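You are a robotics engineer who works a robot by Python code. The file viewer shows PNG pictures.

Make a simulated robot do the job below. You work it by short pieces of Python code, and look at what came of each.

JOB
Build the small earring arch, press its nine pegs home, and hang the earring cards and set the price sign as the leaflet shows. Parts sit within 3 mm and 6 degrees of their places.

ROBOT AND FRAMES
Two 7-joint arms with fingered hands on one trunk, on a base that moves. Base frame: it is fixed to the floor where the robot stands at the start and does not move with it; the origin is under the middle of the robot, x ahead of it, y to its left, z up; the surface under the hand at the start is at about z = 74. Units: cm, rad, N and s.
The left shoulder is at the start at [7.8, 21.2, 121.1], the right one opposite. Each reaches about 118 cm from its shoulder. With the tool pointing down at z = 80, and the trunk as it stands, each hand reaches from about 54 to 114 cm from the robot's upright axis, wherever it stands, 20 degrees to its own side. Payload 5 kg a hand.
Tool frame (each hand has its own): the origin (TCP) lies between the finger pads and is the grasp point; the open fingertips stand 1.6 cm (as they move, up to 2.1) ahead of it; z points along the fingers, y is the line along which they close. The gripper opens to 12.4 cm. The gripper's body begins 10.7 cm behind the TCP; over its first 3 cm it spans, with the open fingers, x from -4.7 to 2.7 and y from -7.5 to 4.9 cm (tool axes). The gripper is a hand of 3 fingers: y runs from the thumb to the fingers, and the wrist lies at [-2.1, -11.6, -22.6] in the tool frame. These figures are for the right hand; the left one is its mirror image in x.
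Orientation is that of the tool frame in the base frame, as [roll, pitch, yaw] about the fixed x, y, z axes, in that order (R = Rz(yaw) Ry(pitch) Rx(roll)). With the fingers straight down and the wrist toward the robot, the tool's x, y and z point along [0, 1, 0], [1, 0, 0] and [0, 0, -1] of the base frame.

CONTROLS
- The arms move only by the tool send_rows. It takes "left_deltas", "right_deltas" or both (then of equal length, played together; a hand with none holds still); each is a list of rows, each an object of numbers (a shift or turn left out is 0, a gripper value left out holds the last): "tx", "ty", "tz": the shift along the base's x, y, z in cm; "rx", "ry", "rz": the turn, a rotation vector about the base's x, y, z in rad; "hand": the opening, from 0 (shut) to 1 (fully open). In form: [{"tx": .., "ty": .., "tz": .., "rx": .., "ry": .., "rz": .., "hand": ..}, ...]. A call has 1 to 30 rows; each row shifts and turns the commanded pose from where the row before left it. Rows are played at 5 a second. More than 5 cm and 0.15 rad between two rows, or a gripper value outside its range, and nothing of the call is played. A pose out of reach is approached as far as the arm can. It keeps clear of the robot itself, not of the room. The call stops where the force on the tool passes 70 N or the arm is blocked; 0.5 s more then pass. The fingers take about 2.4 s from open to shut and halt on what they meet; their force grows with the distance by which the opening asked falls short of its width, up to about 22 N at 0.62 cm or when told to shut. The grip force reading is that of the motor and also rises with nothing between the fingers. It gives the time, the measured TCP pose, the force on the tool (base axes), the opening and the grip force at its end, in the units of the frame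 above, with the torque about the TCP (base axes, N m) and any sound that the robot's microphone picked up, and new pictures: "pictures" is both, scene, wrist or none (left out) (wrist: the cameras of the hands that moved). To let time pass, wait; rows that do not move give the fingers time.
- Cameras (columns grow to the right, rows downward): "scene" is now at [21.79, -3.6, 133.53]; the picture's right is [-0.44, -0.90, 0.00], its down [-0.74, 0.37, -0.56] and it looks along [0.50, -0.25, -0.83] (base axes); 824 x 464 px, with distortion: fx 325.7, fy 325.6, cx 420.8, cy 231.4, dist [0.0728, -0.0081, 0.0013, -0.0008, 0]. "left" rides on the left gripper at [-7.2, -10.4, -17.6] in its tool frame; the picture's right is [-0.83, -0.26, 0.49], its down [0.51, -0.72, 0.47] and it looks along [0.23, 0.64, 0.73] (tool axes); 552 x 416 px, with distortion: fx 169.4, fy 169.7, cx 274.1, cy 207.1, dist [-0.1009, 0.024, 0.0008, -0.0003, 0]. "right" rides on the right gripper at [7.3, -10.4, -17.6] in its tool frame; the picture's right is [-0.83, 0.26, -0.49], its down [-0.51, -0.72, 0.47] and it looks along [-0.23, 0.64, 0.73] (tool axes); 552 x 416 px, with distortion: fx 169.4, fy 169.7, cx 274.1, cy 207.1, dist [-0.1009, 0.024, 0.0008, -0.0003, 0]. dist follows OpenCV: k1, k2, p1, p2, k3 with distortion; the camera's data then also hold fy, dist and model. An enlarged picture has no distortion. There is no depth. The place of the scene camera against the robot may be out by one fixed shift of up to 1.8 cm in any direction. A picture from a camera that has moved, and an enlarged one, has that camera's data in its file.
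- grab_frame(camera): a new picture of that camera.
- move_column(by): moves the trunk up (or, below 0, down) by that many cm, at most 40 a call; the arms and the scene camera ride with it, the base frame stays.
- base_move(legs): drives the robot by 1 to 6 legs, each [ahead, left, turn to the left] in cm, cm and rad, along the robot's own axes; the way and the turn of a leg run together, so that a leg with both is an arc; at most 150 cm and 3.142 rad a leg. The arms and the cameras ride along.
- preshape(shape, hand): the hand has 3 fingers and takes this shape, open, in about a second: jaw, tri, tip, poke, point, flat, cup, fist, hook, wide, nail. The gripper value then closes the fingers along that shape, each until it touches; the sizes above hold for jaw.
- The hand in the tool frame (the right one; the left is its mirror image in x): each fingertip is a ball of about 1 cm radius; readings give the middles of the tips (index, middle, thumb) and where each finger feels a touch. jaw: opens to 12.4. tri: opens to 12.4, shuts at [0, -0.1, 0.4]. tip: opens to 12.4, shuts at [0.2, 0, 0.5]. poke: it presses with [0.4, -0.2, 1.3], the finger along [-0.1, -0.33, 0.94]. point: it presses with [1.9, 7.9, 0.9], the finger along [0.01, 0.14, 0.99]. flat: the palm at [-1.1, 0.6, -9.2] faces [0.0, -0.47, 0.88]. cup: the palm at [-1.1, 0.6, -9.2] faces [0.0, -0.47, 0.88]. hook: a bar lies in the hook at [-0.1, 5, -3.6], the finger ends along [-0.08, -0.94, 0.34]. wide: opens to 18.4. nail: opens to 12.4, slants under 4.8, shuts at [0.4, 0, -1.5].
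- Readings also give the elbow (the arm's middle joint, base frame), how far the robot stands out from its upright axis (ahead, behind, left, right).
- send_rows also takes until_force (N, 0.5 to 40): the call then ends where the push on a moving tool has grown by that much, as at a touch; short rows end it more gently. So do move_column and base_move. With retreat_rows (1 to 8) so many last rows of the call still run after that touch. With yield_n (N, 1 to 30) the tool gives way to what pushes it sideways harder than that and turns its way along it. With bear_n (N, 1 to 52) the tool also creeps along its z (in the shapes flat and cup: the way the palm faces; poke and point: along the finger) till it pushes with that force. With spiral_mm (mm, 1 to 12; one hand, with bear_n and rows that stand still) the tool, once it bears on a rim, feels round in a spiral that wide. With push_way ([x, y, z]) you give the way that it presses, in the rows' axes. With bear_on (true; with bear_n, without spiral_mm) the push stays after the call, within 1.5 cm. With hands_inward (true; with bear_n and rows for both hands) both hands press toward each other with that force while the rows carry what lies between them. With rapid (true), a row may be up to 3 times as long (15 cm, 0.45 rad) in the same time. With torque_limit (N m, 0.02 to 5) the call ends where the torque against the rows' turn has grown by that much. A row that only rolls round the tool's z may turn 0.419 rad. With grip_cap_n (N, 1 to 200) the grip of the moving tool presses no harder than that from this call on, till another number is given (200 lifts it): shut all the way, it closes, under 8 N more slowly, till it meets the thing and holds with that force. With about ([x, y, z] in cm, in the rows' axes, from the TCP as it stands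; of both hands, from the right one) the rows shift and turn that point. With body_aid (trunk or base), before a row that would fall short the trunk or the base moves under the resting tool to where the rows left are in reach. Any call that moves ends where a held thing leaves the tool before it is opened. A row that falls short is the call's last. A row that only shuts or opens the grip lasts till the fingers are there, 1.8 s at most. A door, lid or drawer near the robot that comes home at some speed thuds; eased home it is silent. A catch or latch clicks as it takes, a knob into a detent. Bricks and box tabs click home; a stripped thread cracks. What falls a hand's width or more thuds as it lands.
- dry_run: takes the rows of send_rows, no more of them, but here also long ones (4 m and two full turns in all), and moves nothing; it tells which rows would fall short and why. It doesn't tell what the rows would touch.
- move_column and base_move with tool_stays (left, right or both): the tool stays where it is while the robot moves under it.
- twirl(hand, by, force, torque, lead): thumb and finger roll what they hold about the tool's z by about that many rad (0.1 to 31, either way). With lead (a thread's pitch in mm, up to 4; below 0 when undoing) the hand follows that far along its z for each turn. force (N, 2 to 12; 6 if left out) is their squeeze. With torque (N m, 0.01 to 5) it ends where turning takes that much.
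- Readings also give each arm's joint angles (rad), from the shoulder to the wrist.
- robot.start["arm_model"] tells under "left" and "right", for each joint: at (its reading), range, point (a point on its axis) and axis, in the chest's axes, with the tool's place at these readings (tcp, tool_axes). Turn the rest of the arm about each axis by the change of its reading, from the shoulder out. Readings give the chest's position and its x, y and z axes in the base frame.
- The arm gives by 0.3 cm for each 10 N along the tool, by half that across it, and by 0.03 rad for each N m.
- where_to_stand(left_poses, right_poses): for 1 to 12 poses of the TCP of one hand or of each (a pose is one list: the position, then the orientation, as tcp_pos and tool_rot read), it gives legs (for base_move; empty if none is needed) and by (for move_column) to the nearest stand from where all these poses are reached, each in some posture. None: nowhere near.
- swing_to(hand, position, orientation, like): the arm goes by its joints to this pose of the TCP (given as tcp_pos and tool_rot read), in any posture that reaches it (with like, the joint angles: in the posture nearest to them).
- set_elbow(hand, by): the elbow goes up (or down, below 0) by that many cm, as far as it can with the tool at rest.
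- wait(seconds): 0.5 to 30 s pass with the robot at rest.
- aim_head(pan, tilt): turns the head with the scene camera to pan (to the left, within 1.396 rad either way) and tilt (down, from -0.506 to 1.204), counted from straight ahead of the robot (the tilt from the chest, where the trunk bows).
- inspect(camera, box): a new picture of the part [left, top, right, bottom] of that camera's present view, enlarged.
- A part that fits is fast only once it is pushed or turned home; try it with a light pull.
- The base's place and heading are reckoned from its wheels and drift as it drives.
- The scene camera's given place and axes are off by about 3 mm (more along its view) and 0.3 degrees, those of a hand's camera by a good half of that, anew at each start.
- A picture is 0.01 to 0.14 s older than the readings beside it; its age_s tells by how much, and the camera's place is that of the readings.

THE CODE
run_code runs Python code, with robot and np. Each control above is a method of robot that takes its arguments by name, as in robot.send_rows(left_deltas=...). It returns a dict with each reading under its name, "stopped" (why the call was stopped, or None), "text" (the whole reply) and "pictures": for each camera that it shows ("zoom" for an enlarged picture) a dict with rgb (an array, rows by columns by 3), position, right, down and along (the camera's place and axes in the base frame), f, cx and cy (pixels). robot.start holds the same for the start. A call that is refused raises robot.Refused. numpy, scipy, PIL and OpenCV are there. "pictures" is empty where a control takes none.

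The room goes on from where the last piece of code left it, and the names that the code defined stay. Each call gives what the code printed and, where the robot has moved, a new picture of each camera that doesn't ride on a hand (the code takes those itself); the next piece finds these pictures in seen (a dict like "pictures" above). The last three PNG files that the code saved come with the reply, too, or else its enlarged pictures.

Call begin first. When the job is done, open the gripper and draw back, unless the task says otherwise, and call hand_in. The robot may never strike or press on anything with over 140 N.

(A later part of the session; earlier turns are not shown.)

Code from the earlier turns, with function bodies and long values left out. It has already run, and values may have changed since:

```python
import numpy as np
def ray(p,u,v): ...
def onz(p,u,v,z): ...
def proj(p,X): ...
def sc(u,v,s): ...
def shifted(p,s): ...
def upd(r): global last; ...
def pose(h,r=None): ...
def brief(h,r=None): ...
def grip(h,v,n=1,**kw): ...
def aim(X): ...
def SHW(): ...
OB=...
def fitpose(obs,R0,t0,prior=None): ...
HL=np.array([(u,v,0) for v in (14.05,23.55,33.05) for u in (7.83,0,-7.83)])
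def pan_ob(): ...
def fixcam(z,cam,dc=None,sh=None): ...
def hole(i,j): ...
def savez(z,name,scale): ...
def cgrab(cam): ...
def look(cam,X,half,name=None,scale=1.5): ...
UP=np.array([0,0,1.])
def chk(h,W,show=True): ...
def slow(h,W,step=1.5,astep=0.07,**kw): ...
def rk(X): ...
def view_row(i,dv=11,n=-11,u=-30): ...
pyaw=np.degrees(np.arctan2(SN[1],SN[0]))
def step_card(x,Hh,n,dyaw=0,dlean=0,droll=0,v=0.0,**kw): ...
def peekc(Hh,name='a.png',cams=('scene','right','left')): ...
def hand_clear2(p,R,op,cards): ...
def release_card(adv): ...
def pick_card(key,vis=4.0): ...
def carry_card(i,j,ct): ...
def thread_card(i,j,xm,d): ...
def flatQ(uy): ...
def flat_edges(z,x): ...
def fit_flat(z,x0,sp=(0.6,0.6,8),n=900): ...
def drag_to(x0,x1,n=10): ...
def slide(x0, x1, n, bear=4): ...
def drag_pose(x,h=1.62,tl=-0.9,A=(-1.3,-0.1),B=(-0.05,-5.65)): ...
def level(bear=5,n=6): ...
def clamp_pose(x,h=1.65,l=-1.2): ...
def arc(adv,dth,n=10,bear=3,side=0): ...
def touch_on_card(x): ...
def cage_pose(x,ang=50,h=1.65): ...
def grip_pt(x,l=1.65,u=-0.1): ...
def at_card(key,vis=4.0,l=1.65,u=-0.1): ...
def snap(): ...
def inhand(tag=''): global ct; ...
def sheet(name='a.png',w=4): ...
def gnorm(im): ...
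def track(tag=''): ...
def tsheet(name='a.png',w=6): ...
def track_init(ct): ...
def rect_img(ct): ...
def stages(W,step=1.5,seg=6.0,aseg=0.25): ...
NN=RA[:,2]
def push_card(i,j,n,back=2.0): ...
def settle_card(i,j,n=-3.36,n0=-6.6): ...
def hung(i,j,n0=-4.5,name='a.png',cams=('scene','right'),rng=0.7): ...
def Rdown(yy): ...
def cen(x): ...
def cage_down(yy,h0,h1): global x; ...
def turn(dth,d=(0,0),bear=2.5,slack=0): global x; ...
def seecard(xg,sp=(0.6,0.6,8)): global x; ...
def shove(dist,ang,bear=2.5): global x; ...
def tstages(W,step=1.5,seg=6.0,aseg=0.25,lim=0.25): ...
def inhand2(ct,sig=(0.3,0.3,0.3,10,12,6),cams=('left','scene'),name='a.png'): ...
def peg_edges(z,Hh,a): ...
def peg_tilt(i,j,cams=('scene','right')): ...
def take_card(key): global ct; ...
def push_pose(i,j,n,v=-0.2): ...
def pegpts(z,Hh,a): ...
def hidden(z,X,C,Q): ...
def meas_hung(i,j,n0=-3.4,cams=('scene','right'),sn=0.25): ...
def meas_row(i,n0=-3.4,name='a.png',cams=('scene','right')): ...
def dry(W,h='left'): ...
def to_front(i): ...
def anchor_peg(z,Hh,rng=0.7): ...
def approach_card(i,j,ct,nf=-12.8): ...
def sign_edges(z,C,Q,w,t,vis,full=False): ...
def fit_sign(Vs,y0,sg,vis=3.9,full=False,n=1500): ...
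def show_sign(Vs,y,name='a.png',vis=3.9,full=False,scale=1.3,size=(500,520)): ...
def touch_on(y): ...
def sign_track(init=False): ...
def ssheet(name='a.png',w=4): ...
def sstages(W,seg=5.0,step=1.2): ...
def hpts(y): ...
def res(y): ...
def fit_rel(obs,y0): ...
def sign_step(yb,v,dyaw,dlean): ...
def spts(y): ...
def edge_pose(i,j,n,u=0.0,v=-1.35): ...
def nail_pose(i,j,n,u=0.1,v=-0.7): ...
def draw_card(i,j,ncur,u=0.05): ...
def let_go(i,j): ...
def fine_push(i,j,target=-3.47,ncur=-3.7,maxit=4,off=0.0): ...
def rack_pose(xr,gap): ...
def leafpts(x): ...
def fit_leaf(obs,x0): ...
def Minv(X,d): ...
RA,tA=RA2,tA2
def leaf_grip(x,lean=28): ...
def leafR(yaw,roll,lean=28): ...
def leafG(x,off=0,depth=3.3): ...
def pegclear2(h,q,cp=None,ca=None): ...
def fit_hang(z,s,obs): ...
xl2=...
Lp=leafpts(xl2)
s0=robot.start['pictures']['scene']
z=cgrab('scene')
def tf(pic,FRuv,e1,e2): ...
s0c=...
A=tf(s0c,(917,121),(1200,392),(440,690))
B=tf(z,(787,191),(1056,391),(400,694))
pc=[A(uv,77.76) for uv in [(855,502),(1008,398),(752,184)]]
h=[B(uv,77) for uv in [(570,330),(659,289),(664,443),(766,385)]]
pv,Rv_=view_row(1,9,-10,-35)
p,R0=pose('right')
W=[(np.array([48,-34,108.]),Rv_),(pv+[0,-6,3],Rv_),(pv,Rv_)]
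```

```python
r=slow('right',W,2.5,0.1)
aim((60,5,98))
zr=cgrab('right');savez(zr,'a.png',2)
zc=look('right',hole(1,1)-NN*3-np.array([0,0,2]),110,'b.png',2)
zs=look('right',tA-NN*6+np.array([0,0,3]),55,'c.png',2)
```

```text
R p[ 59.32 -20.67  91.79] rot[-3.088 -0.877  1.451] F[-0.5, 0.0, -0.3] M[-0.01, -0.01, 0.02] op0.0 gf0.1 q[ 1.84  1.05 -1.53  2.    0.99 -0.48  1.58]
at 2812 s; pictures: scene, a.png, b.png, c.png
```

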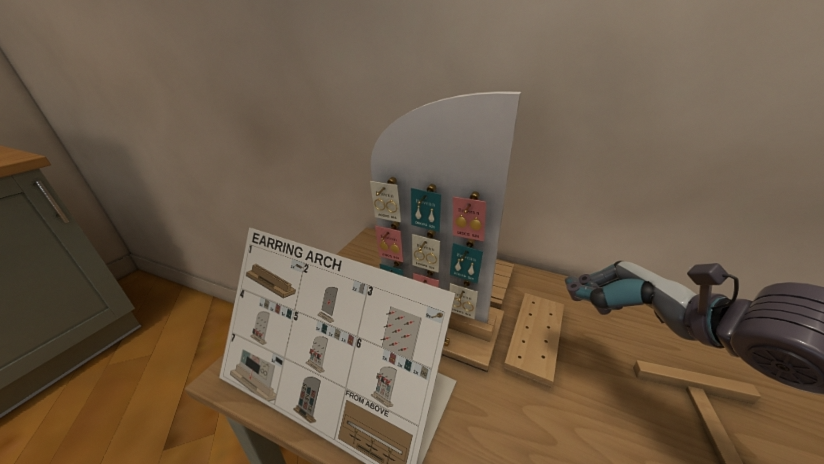

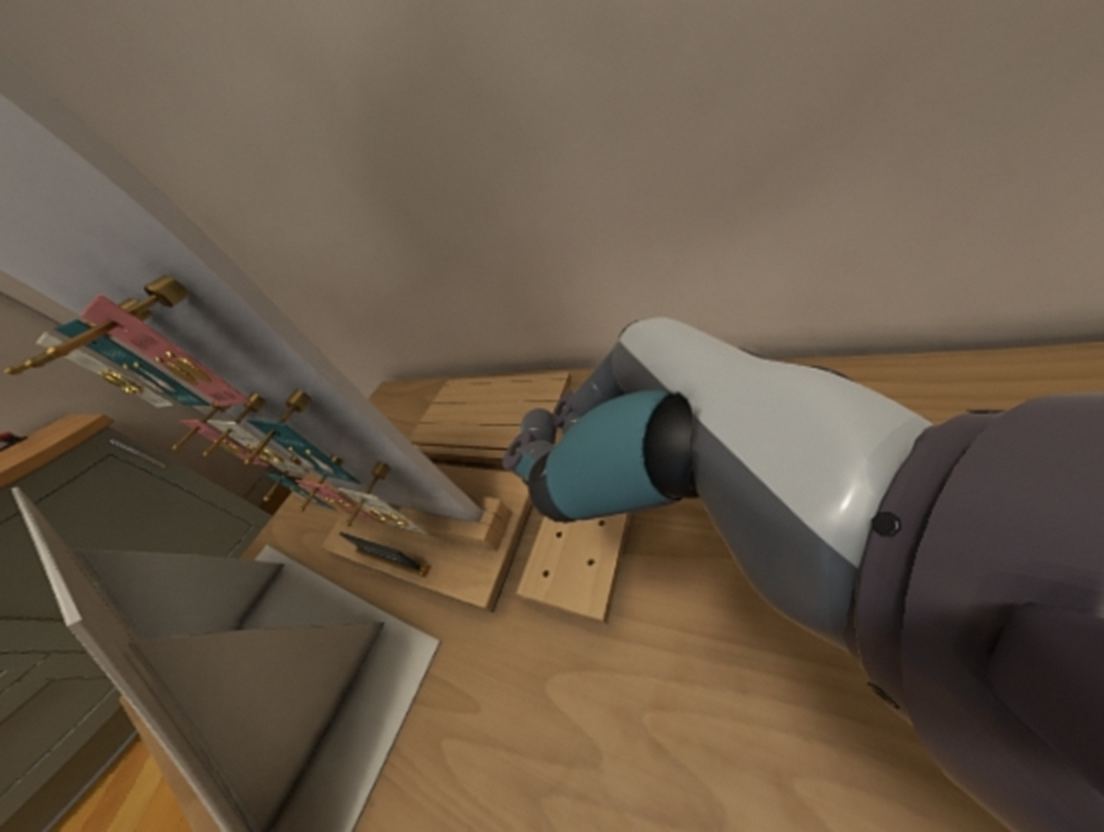

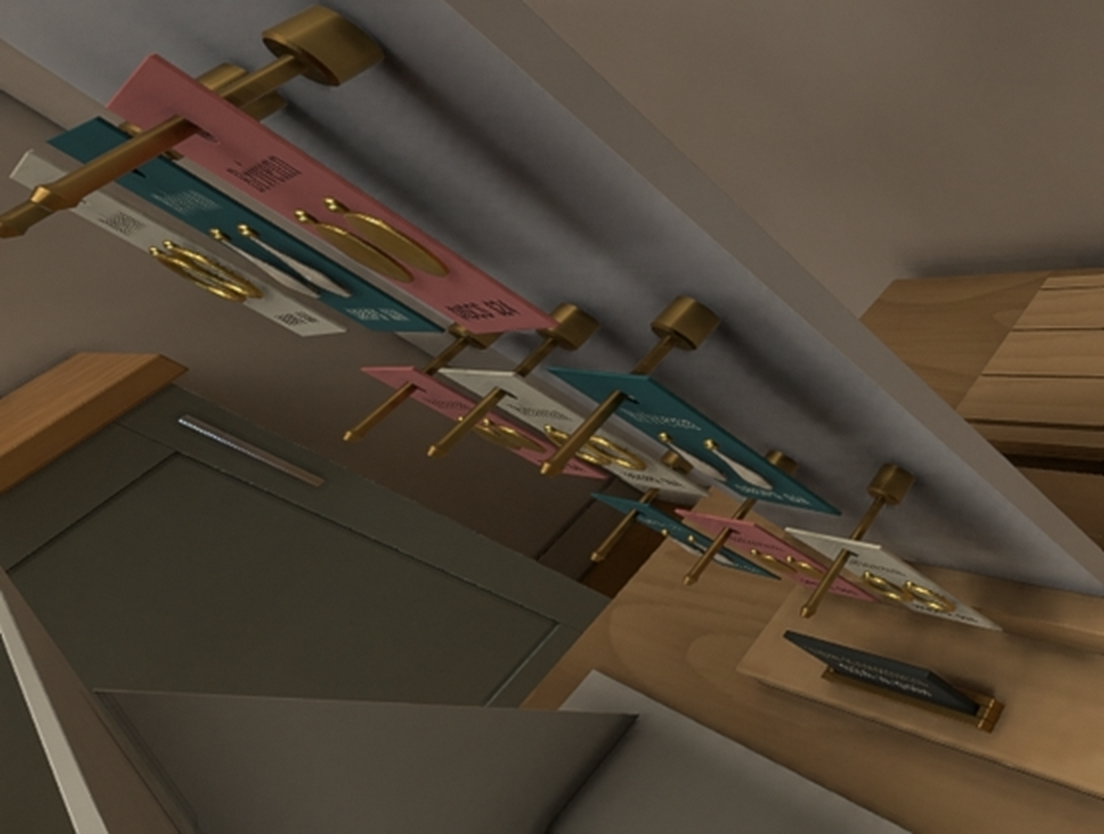

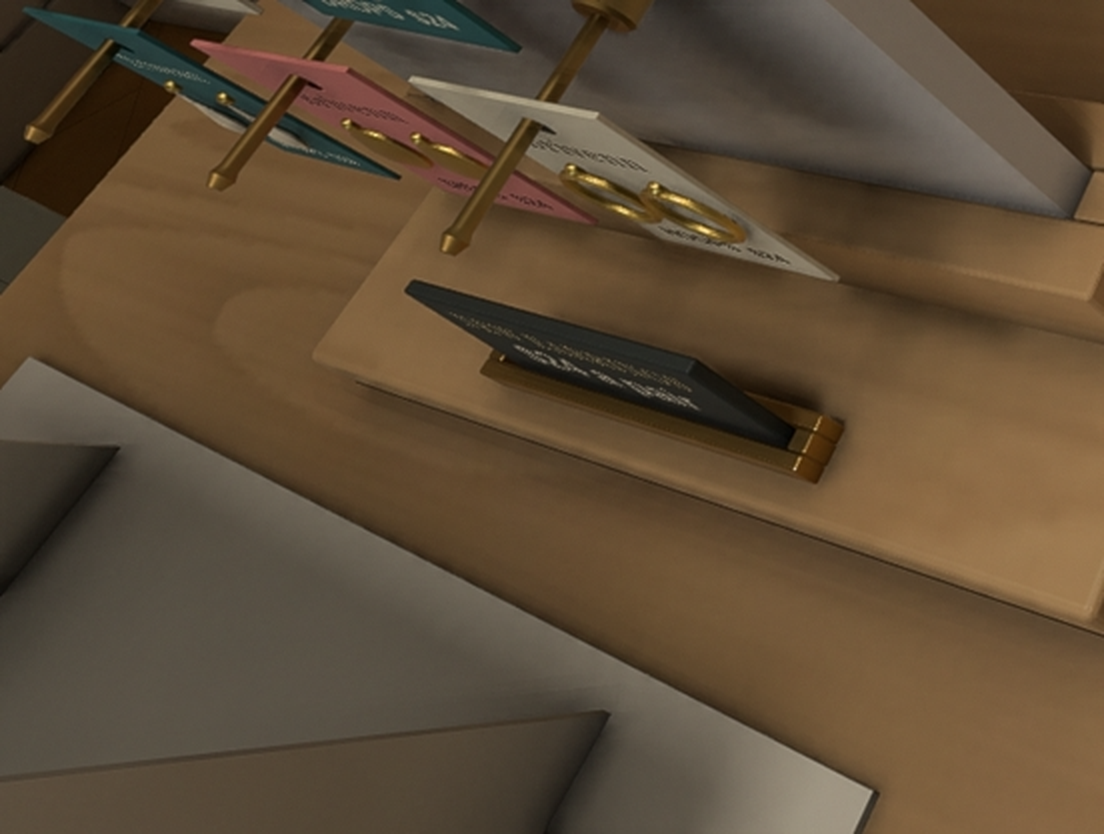

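```python
zsn=look('scene',hole(1,1)-NN*2,80,'a.png',1.5)
ob=[]
for (i,j),uv in {(1,0):(347,437),(1,1):(431,452),(1,2):(545,471),(0,0):(595,558),(0,1):(688,581),(0,2):(805,613)}.items():
    ob.append((zc,2,HL[3*i+j]-[0,0.22,6.1],uv))
for (i,j),uv in {(2,2):(322,45),(1,2):(686,322),(1,1):(572,326),(0,2):(889,484)}.items():
    ob.append((zc,2,HL[3*i+j]-[0,0.02,0.55],uv))
for o in ob: print((np.array(proj(zc,[RA@o[2]+tA])[0])*2).round(0),o[3])
print((proj(zsn,[RA@(HL[k]-[0,0.22,6.1])+tA for k in range(9)])*1.5).round(0).tolist())
print((proj(zsn,[RA@(HL[k]-[0,0.02,0.55])+tA for k in range(9)])*1.5).round(0).tolist())
print(pyaw,NN,UP)
```

```text
[344. 446.] (347, 437)
[427. 459.] (431, 452)
[538. 477.] (545, 471)
[590. 568.] (595, 558)
[684. 592.] (688, 581)
[802. 623.] (805, 613)
[328.  42.] (322, 45)
[684. 324.] (686, 322)
[567. 328.] (572, 326)
[890. 487.] (889, 484)
[[287.0, 670.0], [558.0, 749.0], [853.0, 836.0], [259.0, 374.0], [553.0, 446.0], [875.0, 526.0], [227.0, 22.0], [547.0, 85.0], [902.0, 153.0]]
[[382.0, 543.0], [640.0, 612.0], [919.0, 688.0], [364.0, 255.0], [642.0, 318.0], [946.0, 387.0], [342.0, -82.0], [645.0, -29.0], [977.0, 29.0]]
-7.806304929661625 [ 0.991 -0.136  0.015] [0. 0. 1.]
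at 2812 s; pictures: a.png
```

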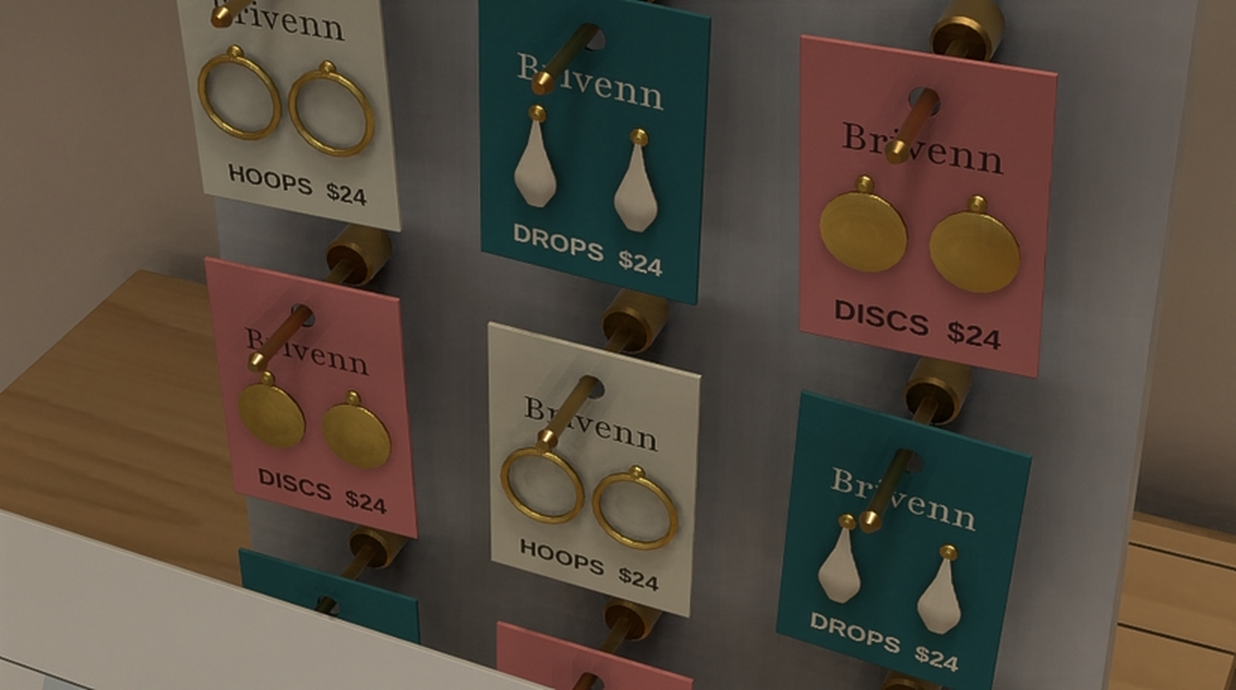

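```python
for (i,j),uv in {(1,0):(257,361),(1,1):(545,440),(1,2):(870,521),(2,0):(220,16),(2,1):(541,84),(2,2):(897,152)}.items():
    ob.append((zsn,1.5,HL[3*i+j]-[0,0.22,6.05],uv))
for (i,j),uv in {(1,0):(360,253),(1,1):(636,318),(1,2):(939,388),(2,2):(967,27),(0,0):(378,540),(0,1):(632,612)}.items():
    ob.append((zsn,1.5,HL[3*i+j]-[0,0.02,0.6],uv))
RA,tA=fitpose(ob,RA,tA,prior=np.array([30,30,2,0.01,0.01,0.3]));pan_ob()
NN=RA[:,2].copy()
y1=meas_row(1,-3.45,'a.png')
y0_=meas_row(0,-3.45,'b.png',cams=('right',))
pv,Rv_=view_row(2,7,-10,-33)
r=slow('right',[(pv,Rv_)],2)
y2=meas_row(2,-3.45,'c.png')
```

```text
rms 0.114 drot [ 0.08 -0.19 -0.47] dt [ 0.35  0.24 -0.04]
(1, 0) n -3.43 yaw -0.1 lean -1.7 roll -0.9 | peg left 0.5 up -1.4 [-0.06  0.07 -0.1   0.06] score 0.52
(1, 1) n -3.34 yaw -0.6 lean -1.7 roll 0.7 | peg left 0.4 up -2.3 [-0.04  0.11 -0.11  0.08] score 0.58
(1, 2) n -3.24 yaw -1.1 lean -1.5 roll 1.5 | peg left 0.2 up -2.9 [0.06 0.09 0.02 0.03] score 0.49
(0, 0) n -3.41 yaw -1.3 lean -1.8 roll -0.6 | peg left 1.7 up -2.4 [-0.03  0.06] score 0.57
(0, 1) n -3.46 yaw 0.4 lean -1.8 roll 1.0 | peg left -0.9 up -1.7 [-0.04  0.  ] score 0.46
(0, 2) n -3.44 yaw -0.8 lean -1.7 roll 0.3 | peg left 0.4 up -2.6 [ 0.07 -0.01] score 0.54
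R p[ 59.45 -18.41  98.89] rot[-3.075 -0.875  1.432] F[0.0, 0.0, 0.1] M[-0.01, -0.01, -0.01] op0.0 gf0.1 q[ 1.93  1.03 -1.49  2.04  1.07 -0.6   1.61]
(2, 0) n -3.54 yaw -0.4 lean -1.5 roll -1.7 | peg left 1.2 up -2.2 [-0.05  0.02 -0.26  0.14] score 0.52
(2, 1) n -3.38 yaw -0.1 lean -1.7 roll 1.1 | peg left 0.0 up -2.9 [-0.    0.07 -0.29  0.2 ] score 0.52
(2, 2) n -3.44 yaw -0.3 lean -1.5 roll -1.8 | peg left 1.4 up -2.3 [ 0.01  0.07 -0.2   0.2 ] score 0.5
at 2814 s; pictures: scene, a.png, b.png, c.png
```

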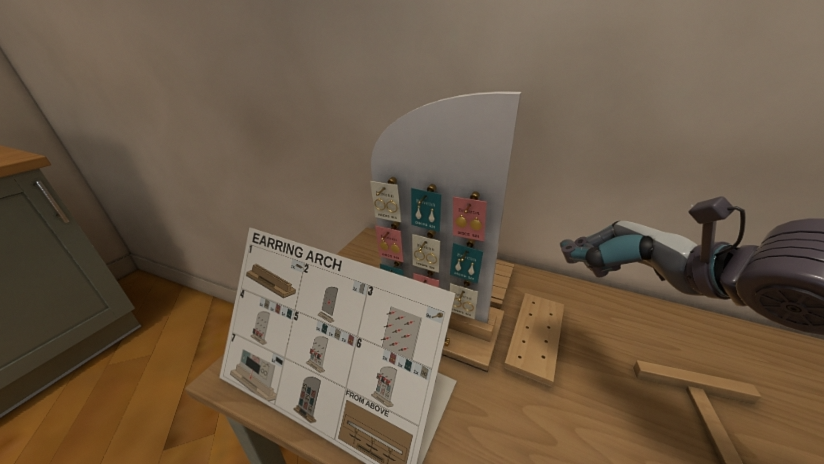

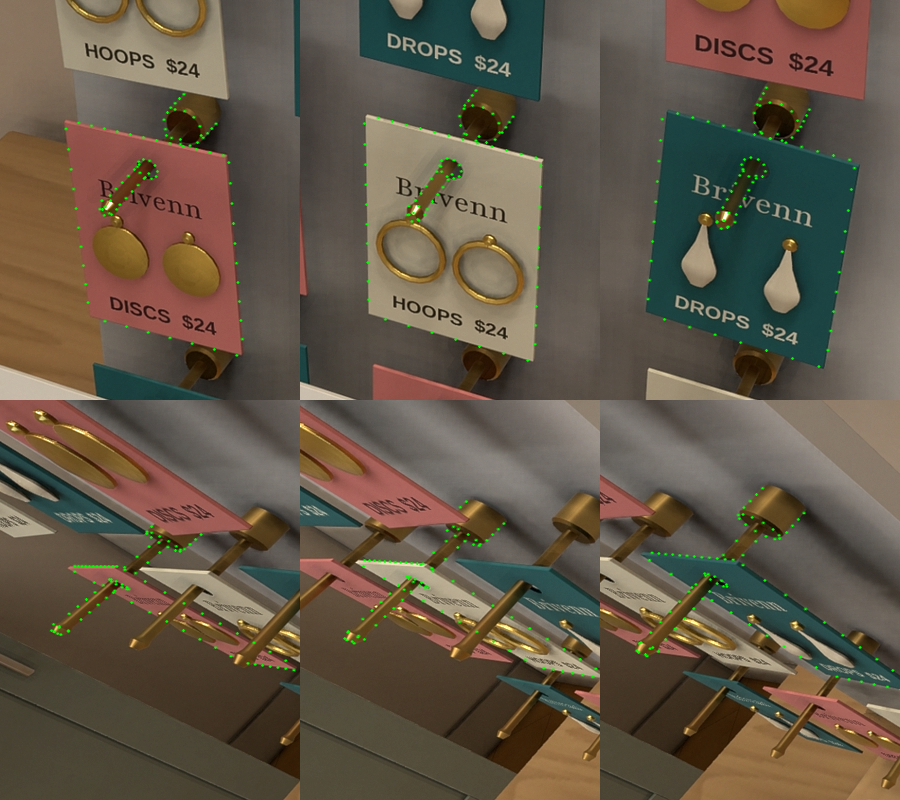

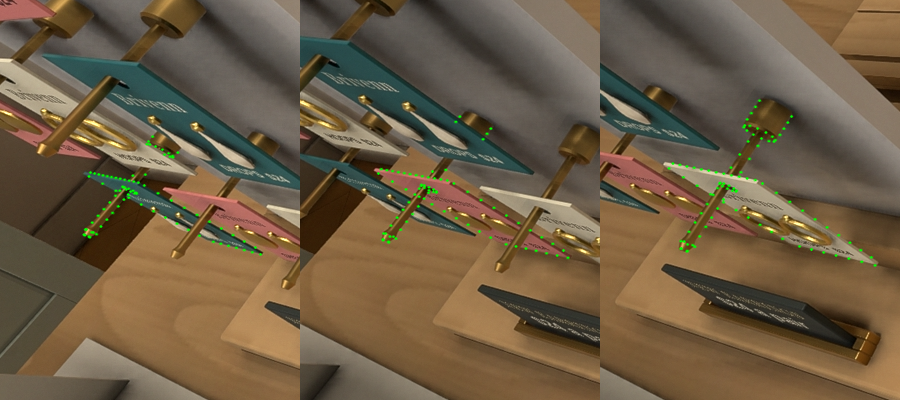

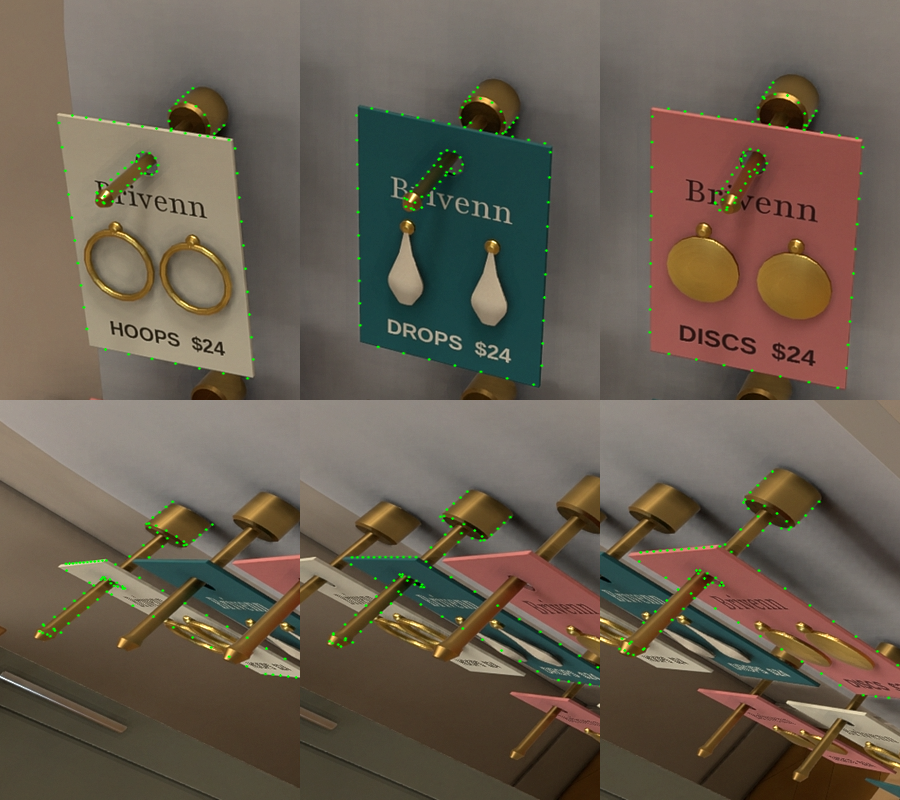

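```python
y1b=meas_row(1,-3.45,'a.png',cams=('right',))
pv,Rv_=view_row(1,6,-9,-33)
r=slow('right',[(pv,Rv_)],2)
y1c=meas_row(1,-3.45,'b.png',cams=('right',))
zz2=look('right',hole(1,2)-NN*3,30,'c.png',2)
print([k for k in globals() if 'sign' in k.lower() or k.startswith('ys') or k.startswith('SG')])
```

```text
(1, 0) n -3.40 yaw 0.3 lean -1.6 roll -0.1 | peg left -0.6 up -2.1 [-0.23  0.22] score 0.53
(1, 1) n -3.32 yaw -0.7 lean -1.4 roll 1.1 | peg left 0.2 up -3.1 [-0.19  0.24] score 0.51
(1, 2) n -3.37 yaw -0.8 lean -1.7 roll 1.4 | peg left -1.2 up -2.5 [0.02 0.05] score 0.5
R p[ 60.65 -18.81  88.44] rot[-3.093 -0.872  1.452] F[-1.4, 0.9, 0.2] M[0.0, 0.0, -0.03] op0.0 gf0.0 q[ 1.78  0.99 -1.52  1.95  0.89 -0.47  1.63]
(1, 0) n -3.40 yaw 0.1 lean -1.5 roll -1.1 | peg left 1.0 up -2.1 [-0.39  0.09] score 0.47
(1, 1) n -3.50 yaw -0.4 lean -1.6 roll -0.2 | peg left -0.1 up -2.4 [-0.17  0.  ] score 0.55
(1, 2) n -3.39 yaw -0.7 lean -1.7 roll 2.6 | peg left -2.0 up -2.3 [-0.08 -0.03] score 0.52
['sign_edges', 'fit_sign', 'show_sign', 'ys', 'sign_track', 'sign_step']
at 2815 s; pictures: scene, a.png, b.png, c.png
```

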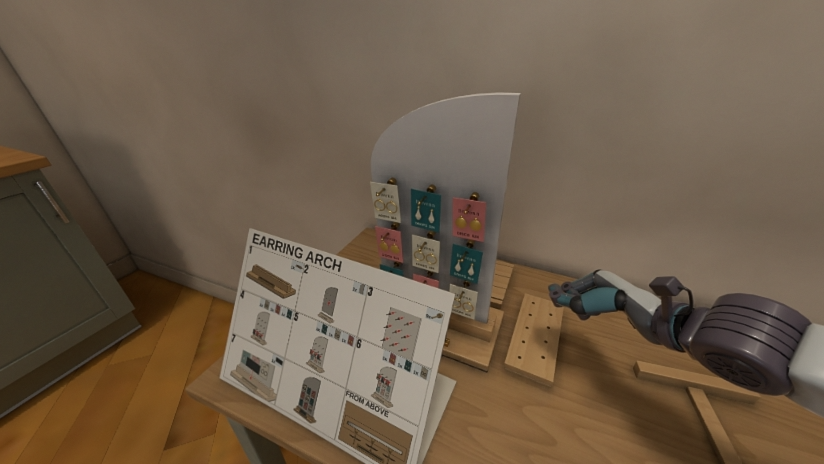

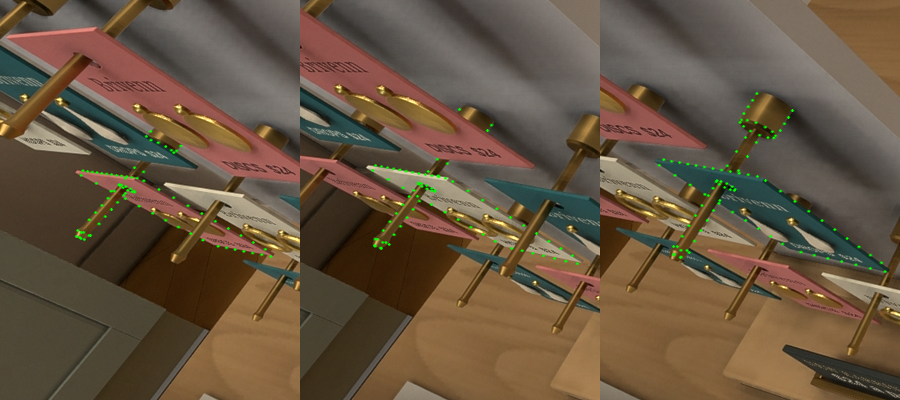

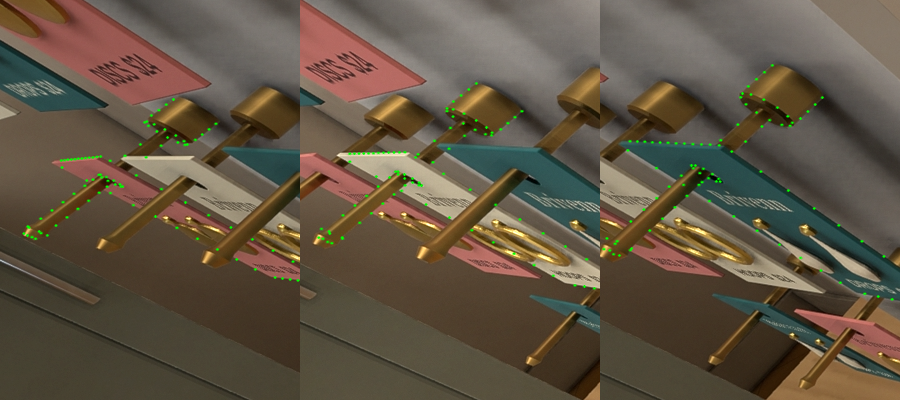

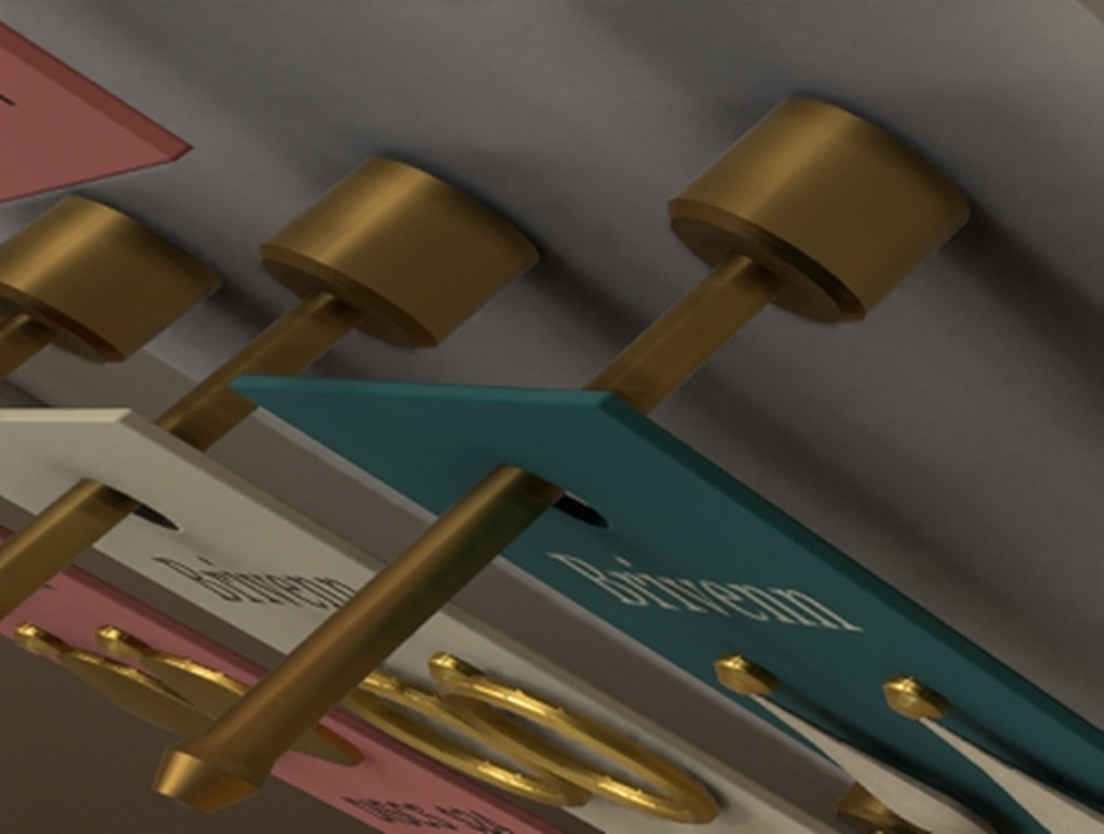

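```python
print(np.round(ys,2))
zs2=look('right',tA-NN*6+np.array([0,0,2.5]),45,'c.png',2)
```

```text
[77.88 21.02 79.47 -5.97  0.22  0.28 11.05  0.32]
at 2815 s; pictures: c.png
```

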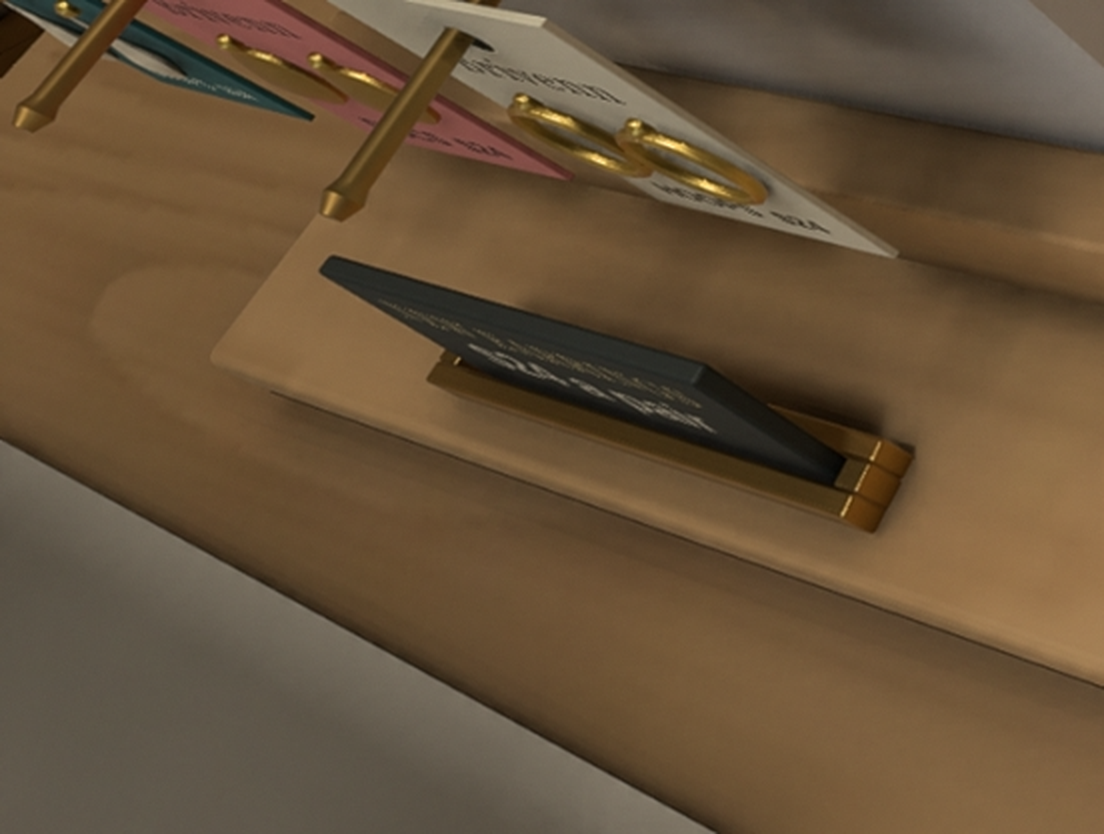

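```python
Nh=np.array([np.cos(np.radians(-8.3)),np.sin(np.radians(-8.3)),0])
for a,b in [((696,384),(836,487)),((705,365),(846,460)),((319,271),(466,364))]:
    m=np.cross(ray(zs2,*sc(*a,2))[1],ray(zs2,*sc(*b,2))[1]);print('lean back',np.degrees(np.arctan(-m[2]/(m@Nh))).round(1))
p,R0=pose('right')
W=[(p+[-3,-8,7],R0),(np.array([48,-42,108.]),R0)]
chk('right',W)
r=slow('right',W,2.5)
upd(robot.preshape(shape='jaw',hand='right'));grip('right',1.0,2)
upd(robot.preshape(shape='jaw',hand='left'));grip('left',1.0,2)
brief('right');brief('left')
z=aim((58,0,95))
r=upd(robot.wait(seconds=5))
z=cgrab('scene');savez(z,'a.png',1.5)
zf=look('scene',hole(1,1)-NN*2,130,'b.png',1.5)
```

```text
lean back 4.3
lean back 2.4
lean back 3.4
[ 1.91  1.18 -1.55  2.03  1.22 -0.46  1.38] 0.0 {}
[ 2.04  1.57 -1.43  2.12  1.87 -0.64  0.81] 0.0 {}
R p[ 47.76 -42.   108.3 ] rot[-3.094 -0.869  1.451] F[0.5, -0.1, 0.2] M[0.01, 0.0, -0.01] op0.0 gf0.1 q[ 2.01  1.57 -1.4   2.13  1.88 -0.65  0.81]
R p[ 47.74 -42.   108.27] rot[-3.094 -0.869  1.451] F[0.5, 0.7, -0.5] M[0.02, 0.01, 0.0] op11.62 gf0.0 q[ 2.01  1.57 -1.4   2.13  1.88 -0.65  0.81]
L p[ 39.94  89.68 101.53] rot[ 2.555 -0.098  2.534] F[0.4, 0.6, -0.1] M[0.01, 0.02, 0.03] op11.71 gf0.1 q[ 2.96  1.97 -2.15  1.6   0.37 -0.9   0.84]
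at 2830 s; pictures: scene, a.png, b.png
```

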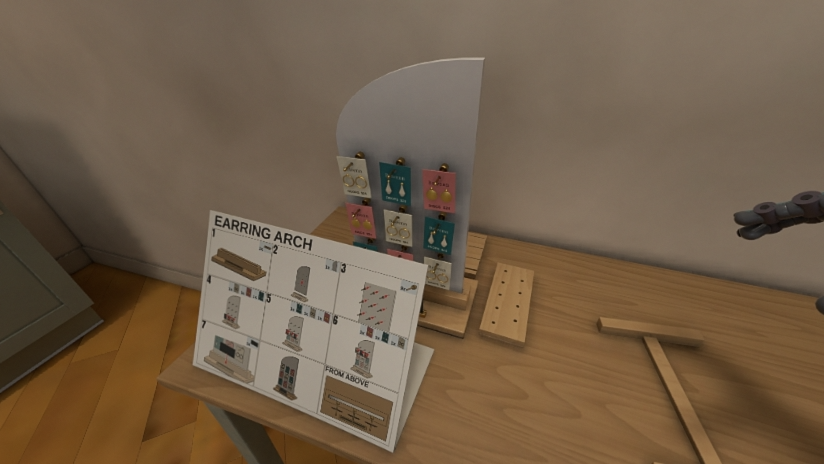

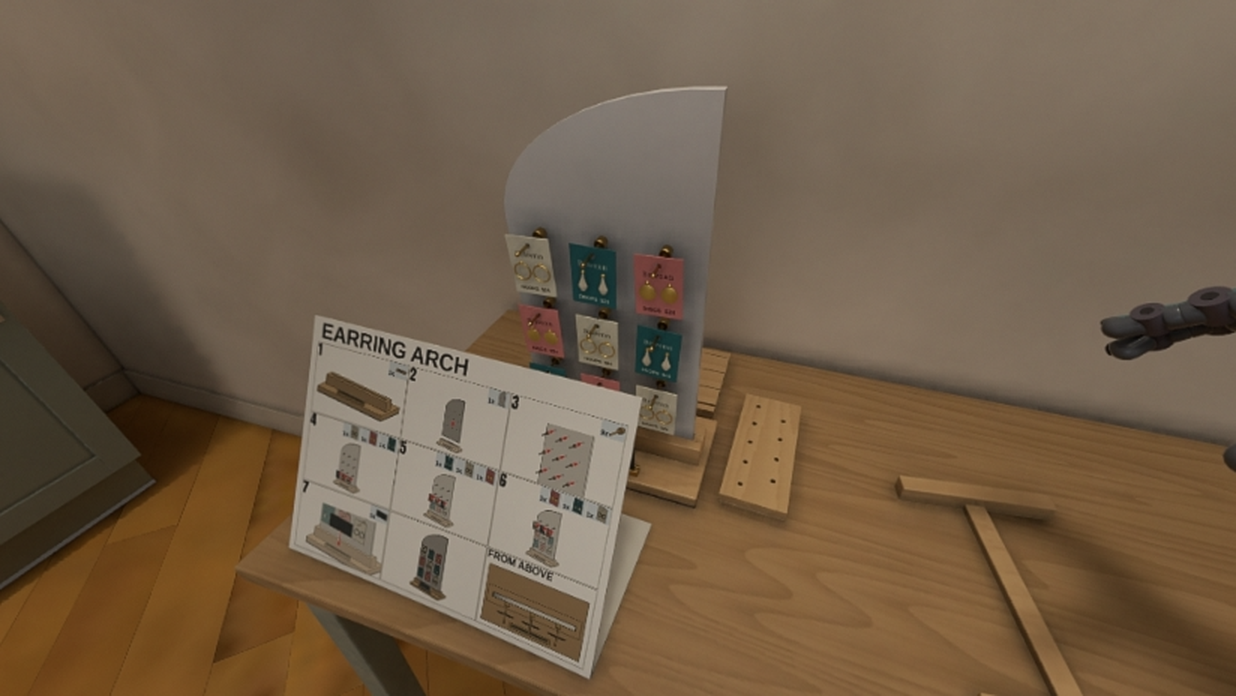

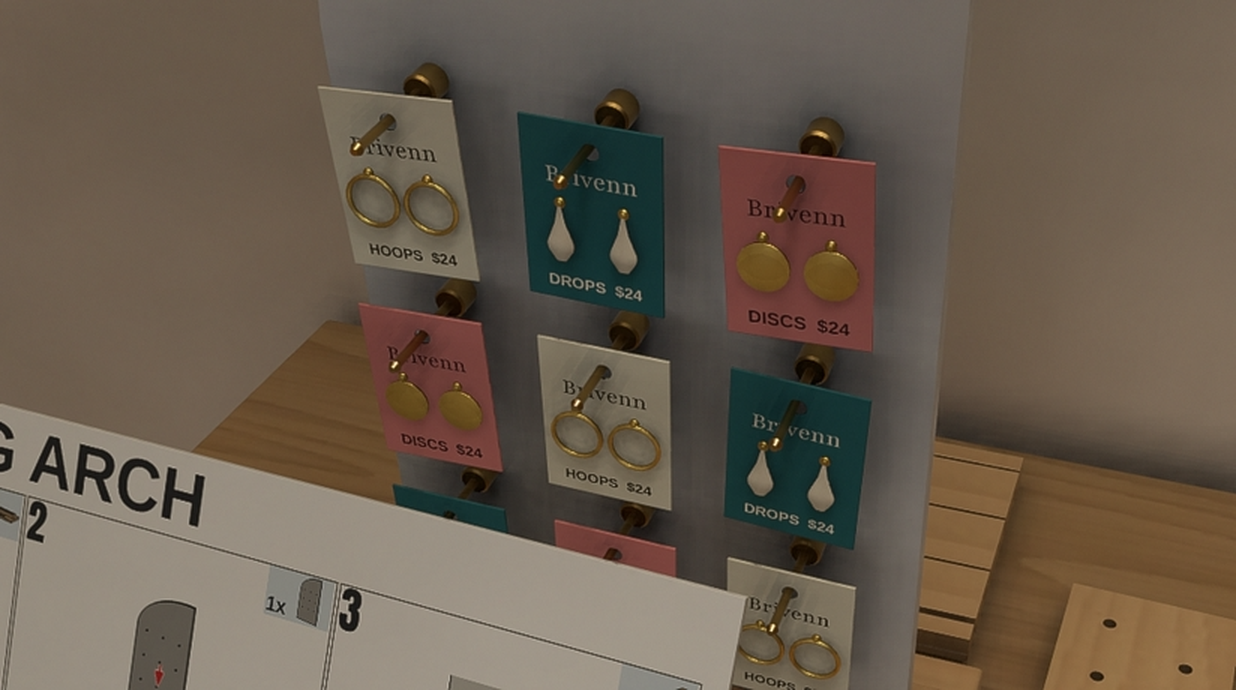

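Request:
hand_in()

```text
Handed in.
```

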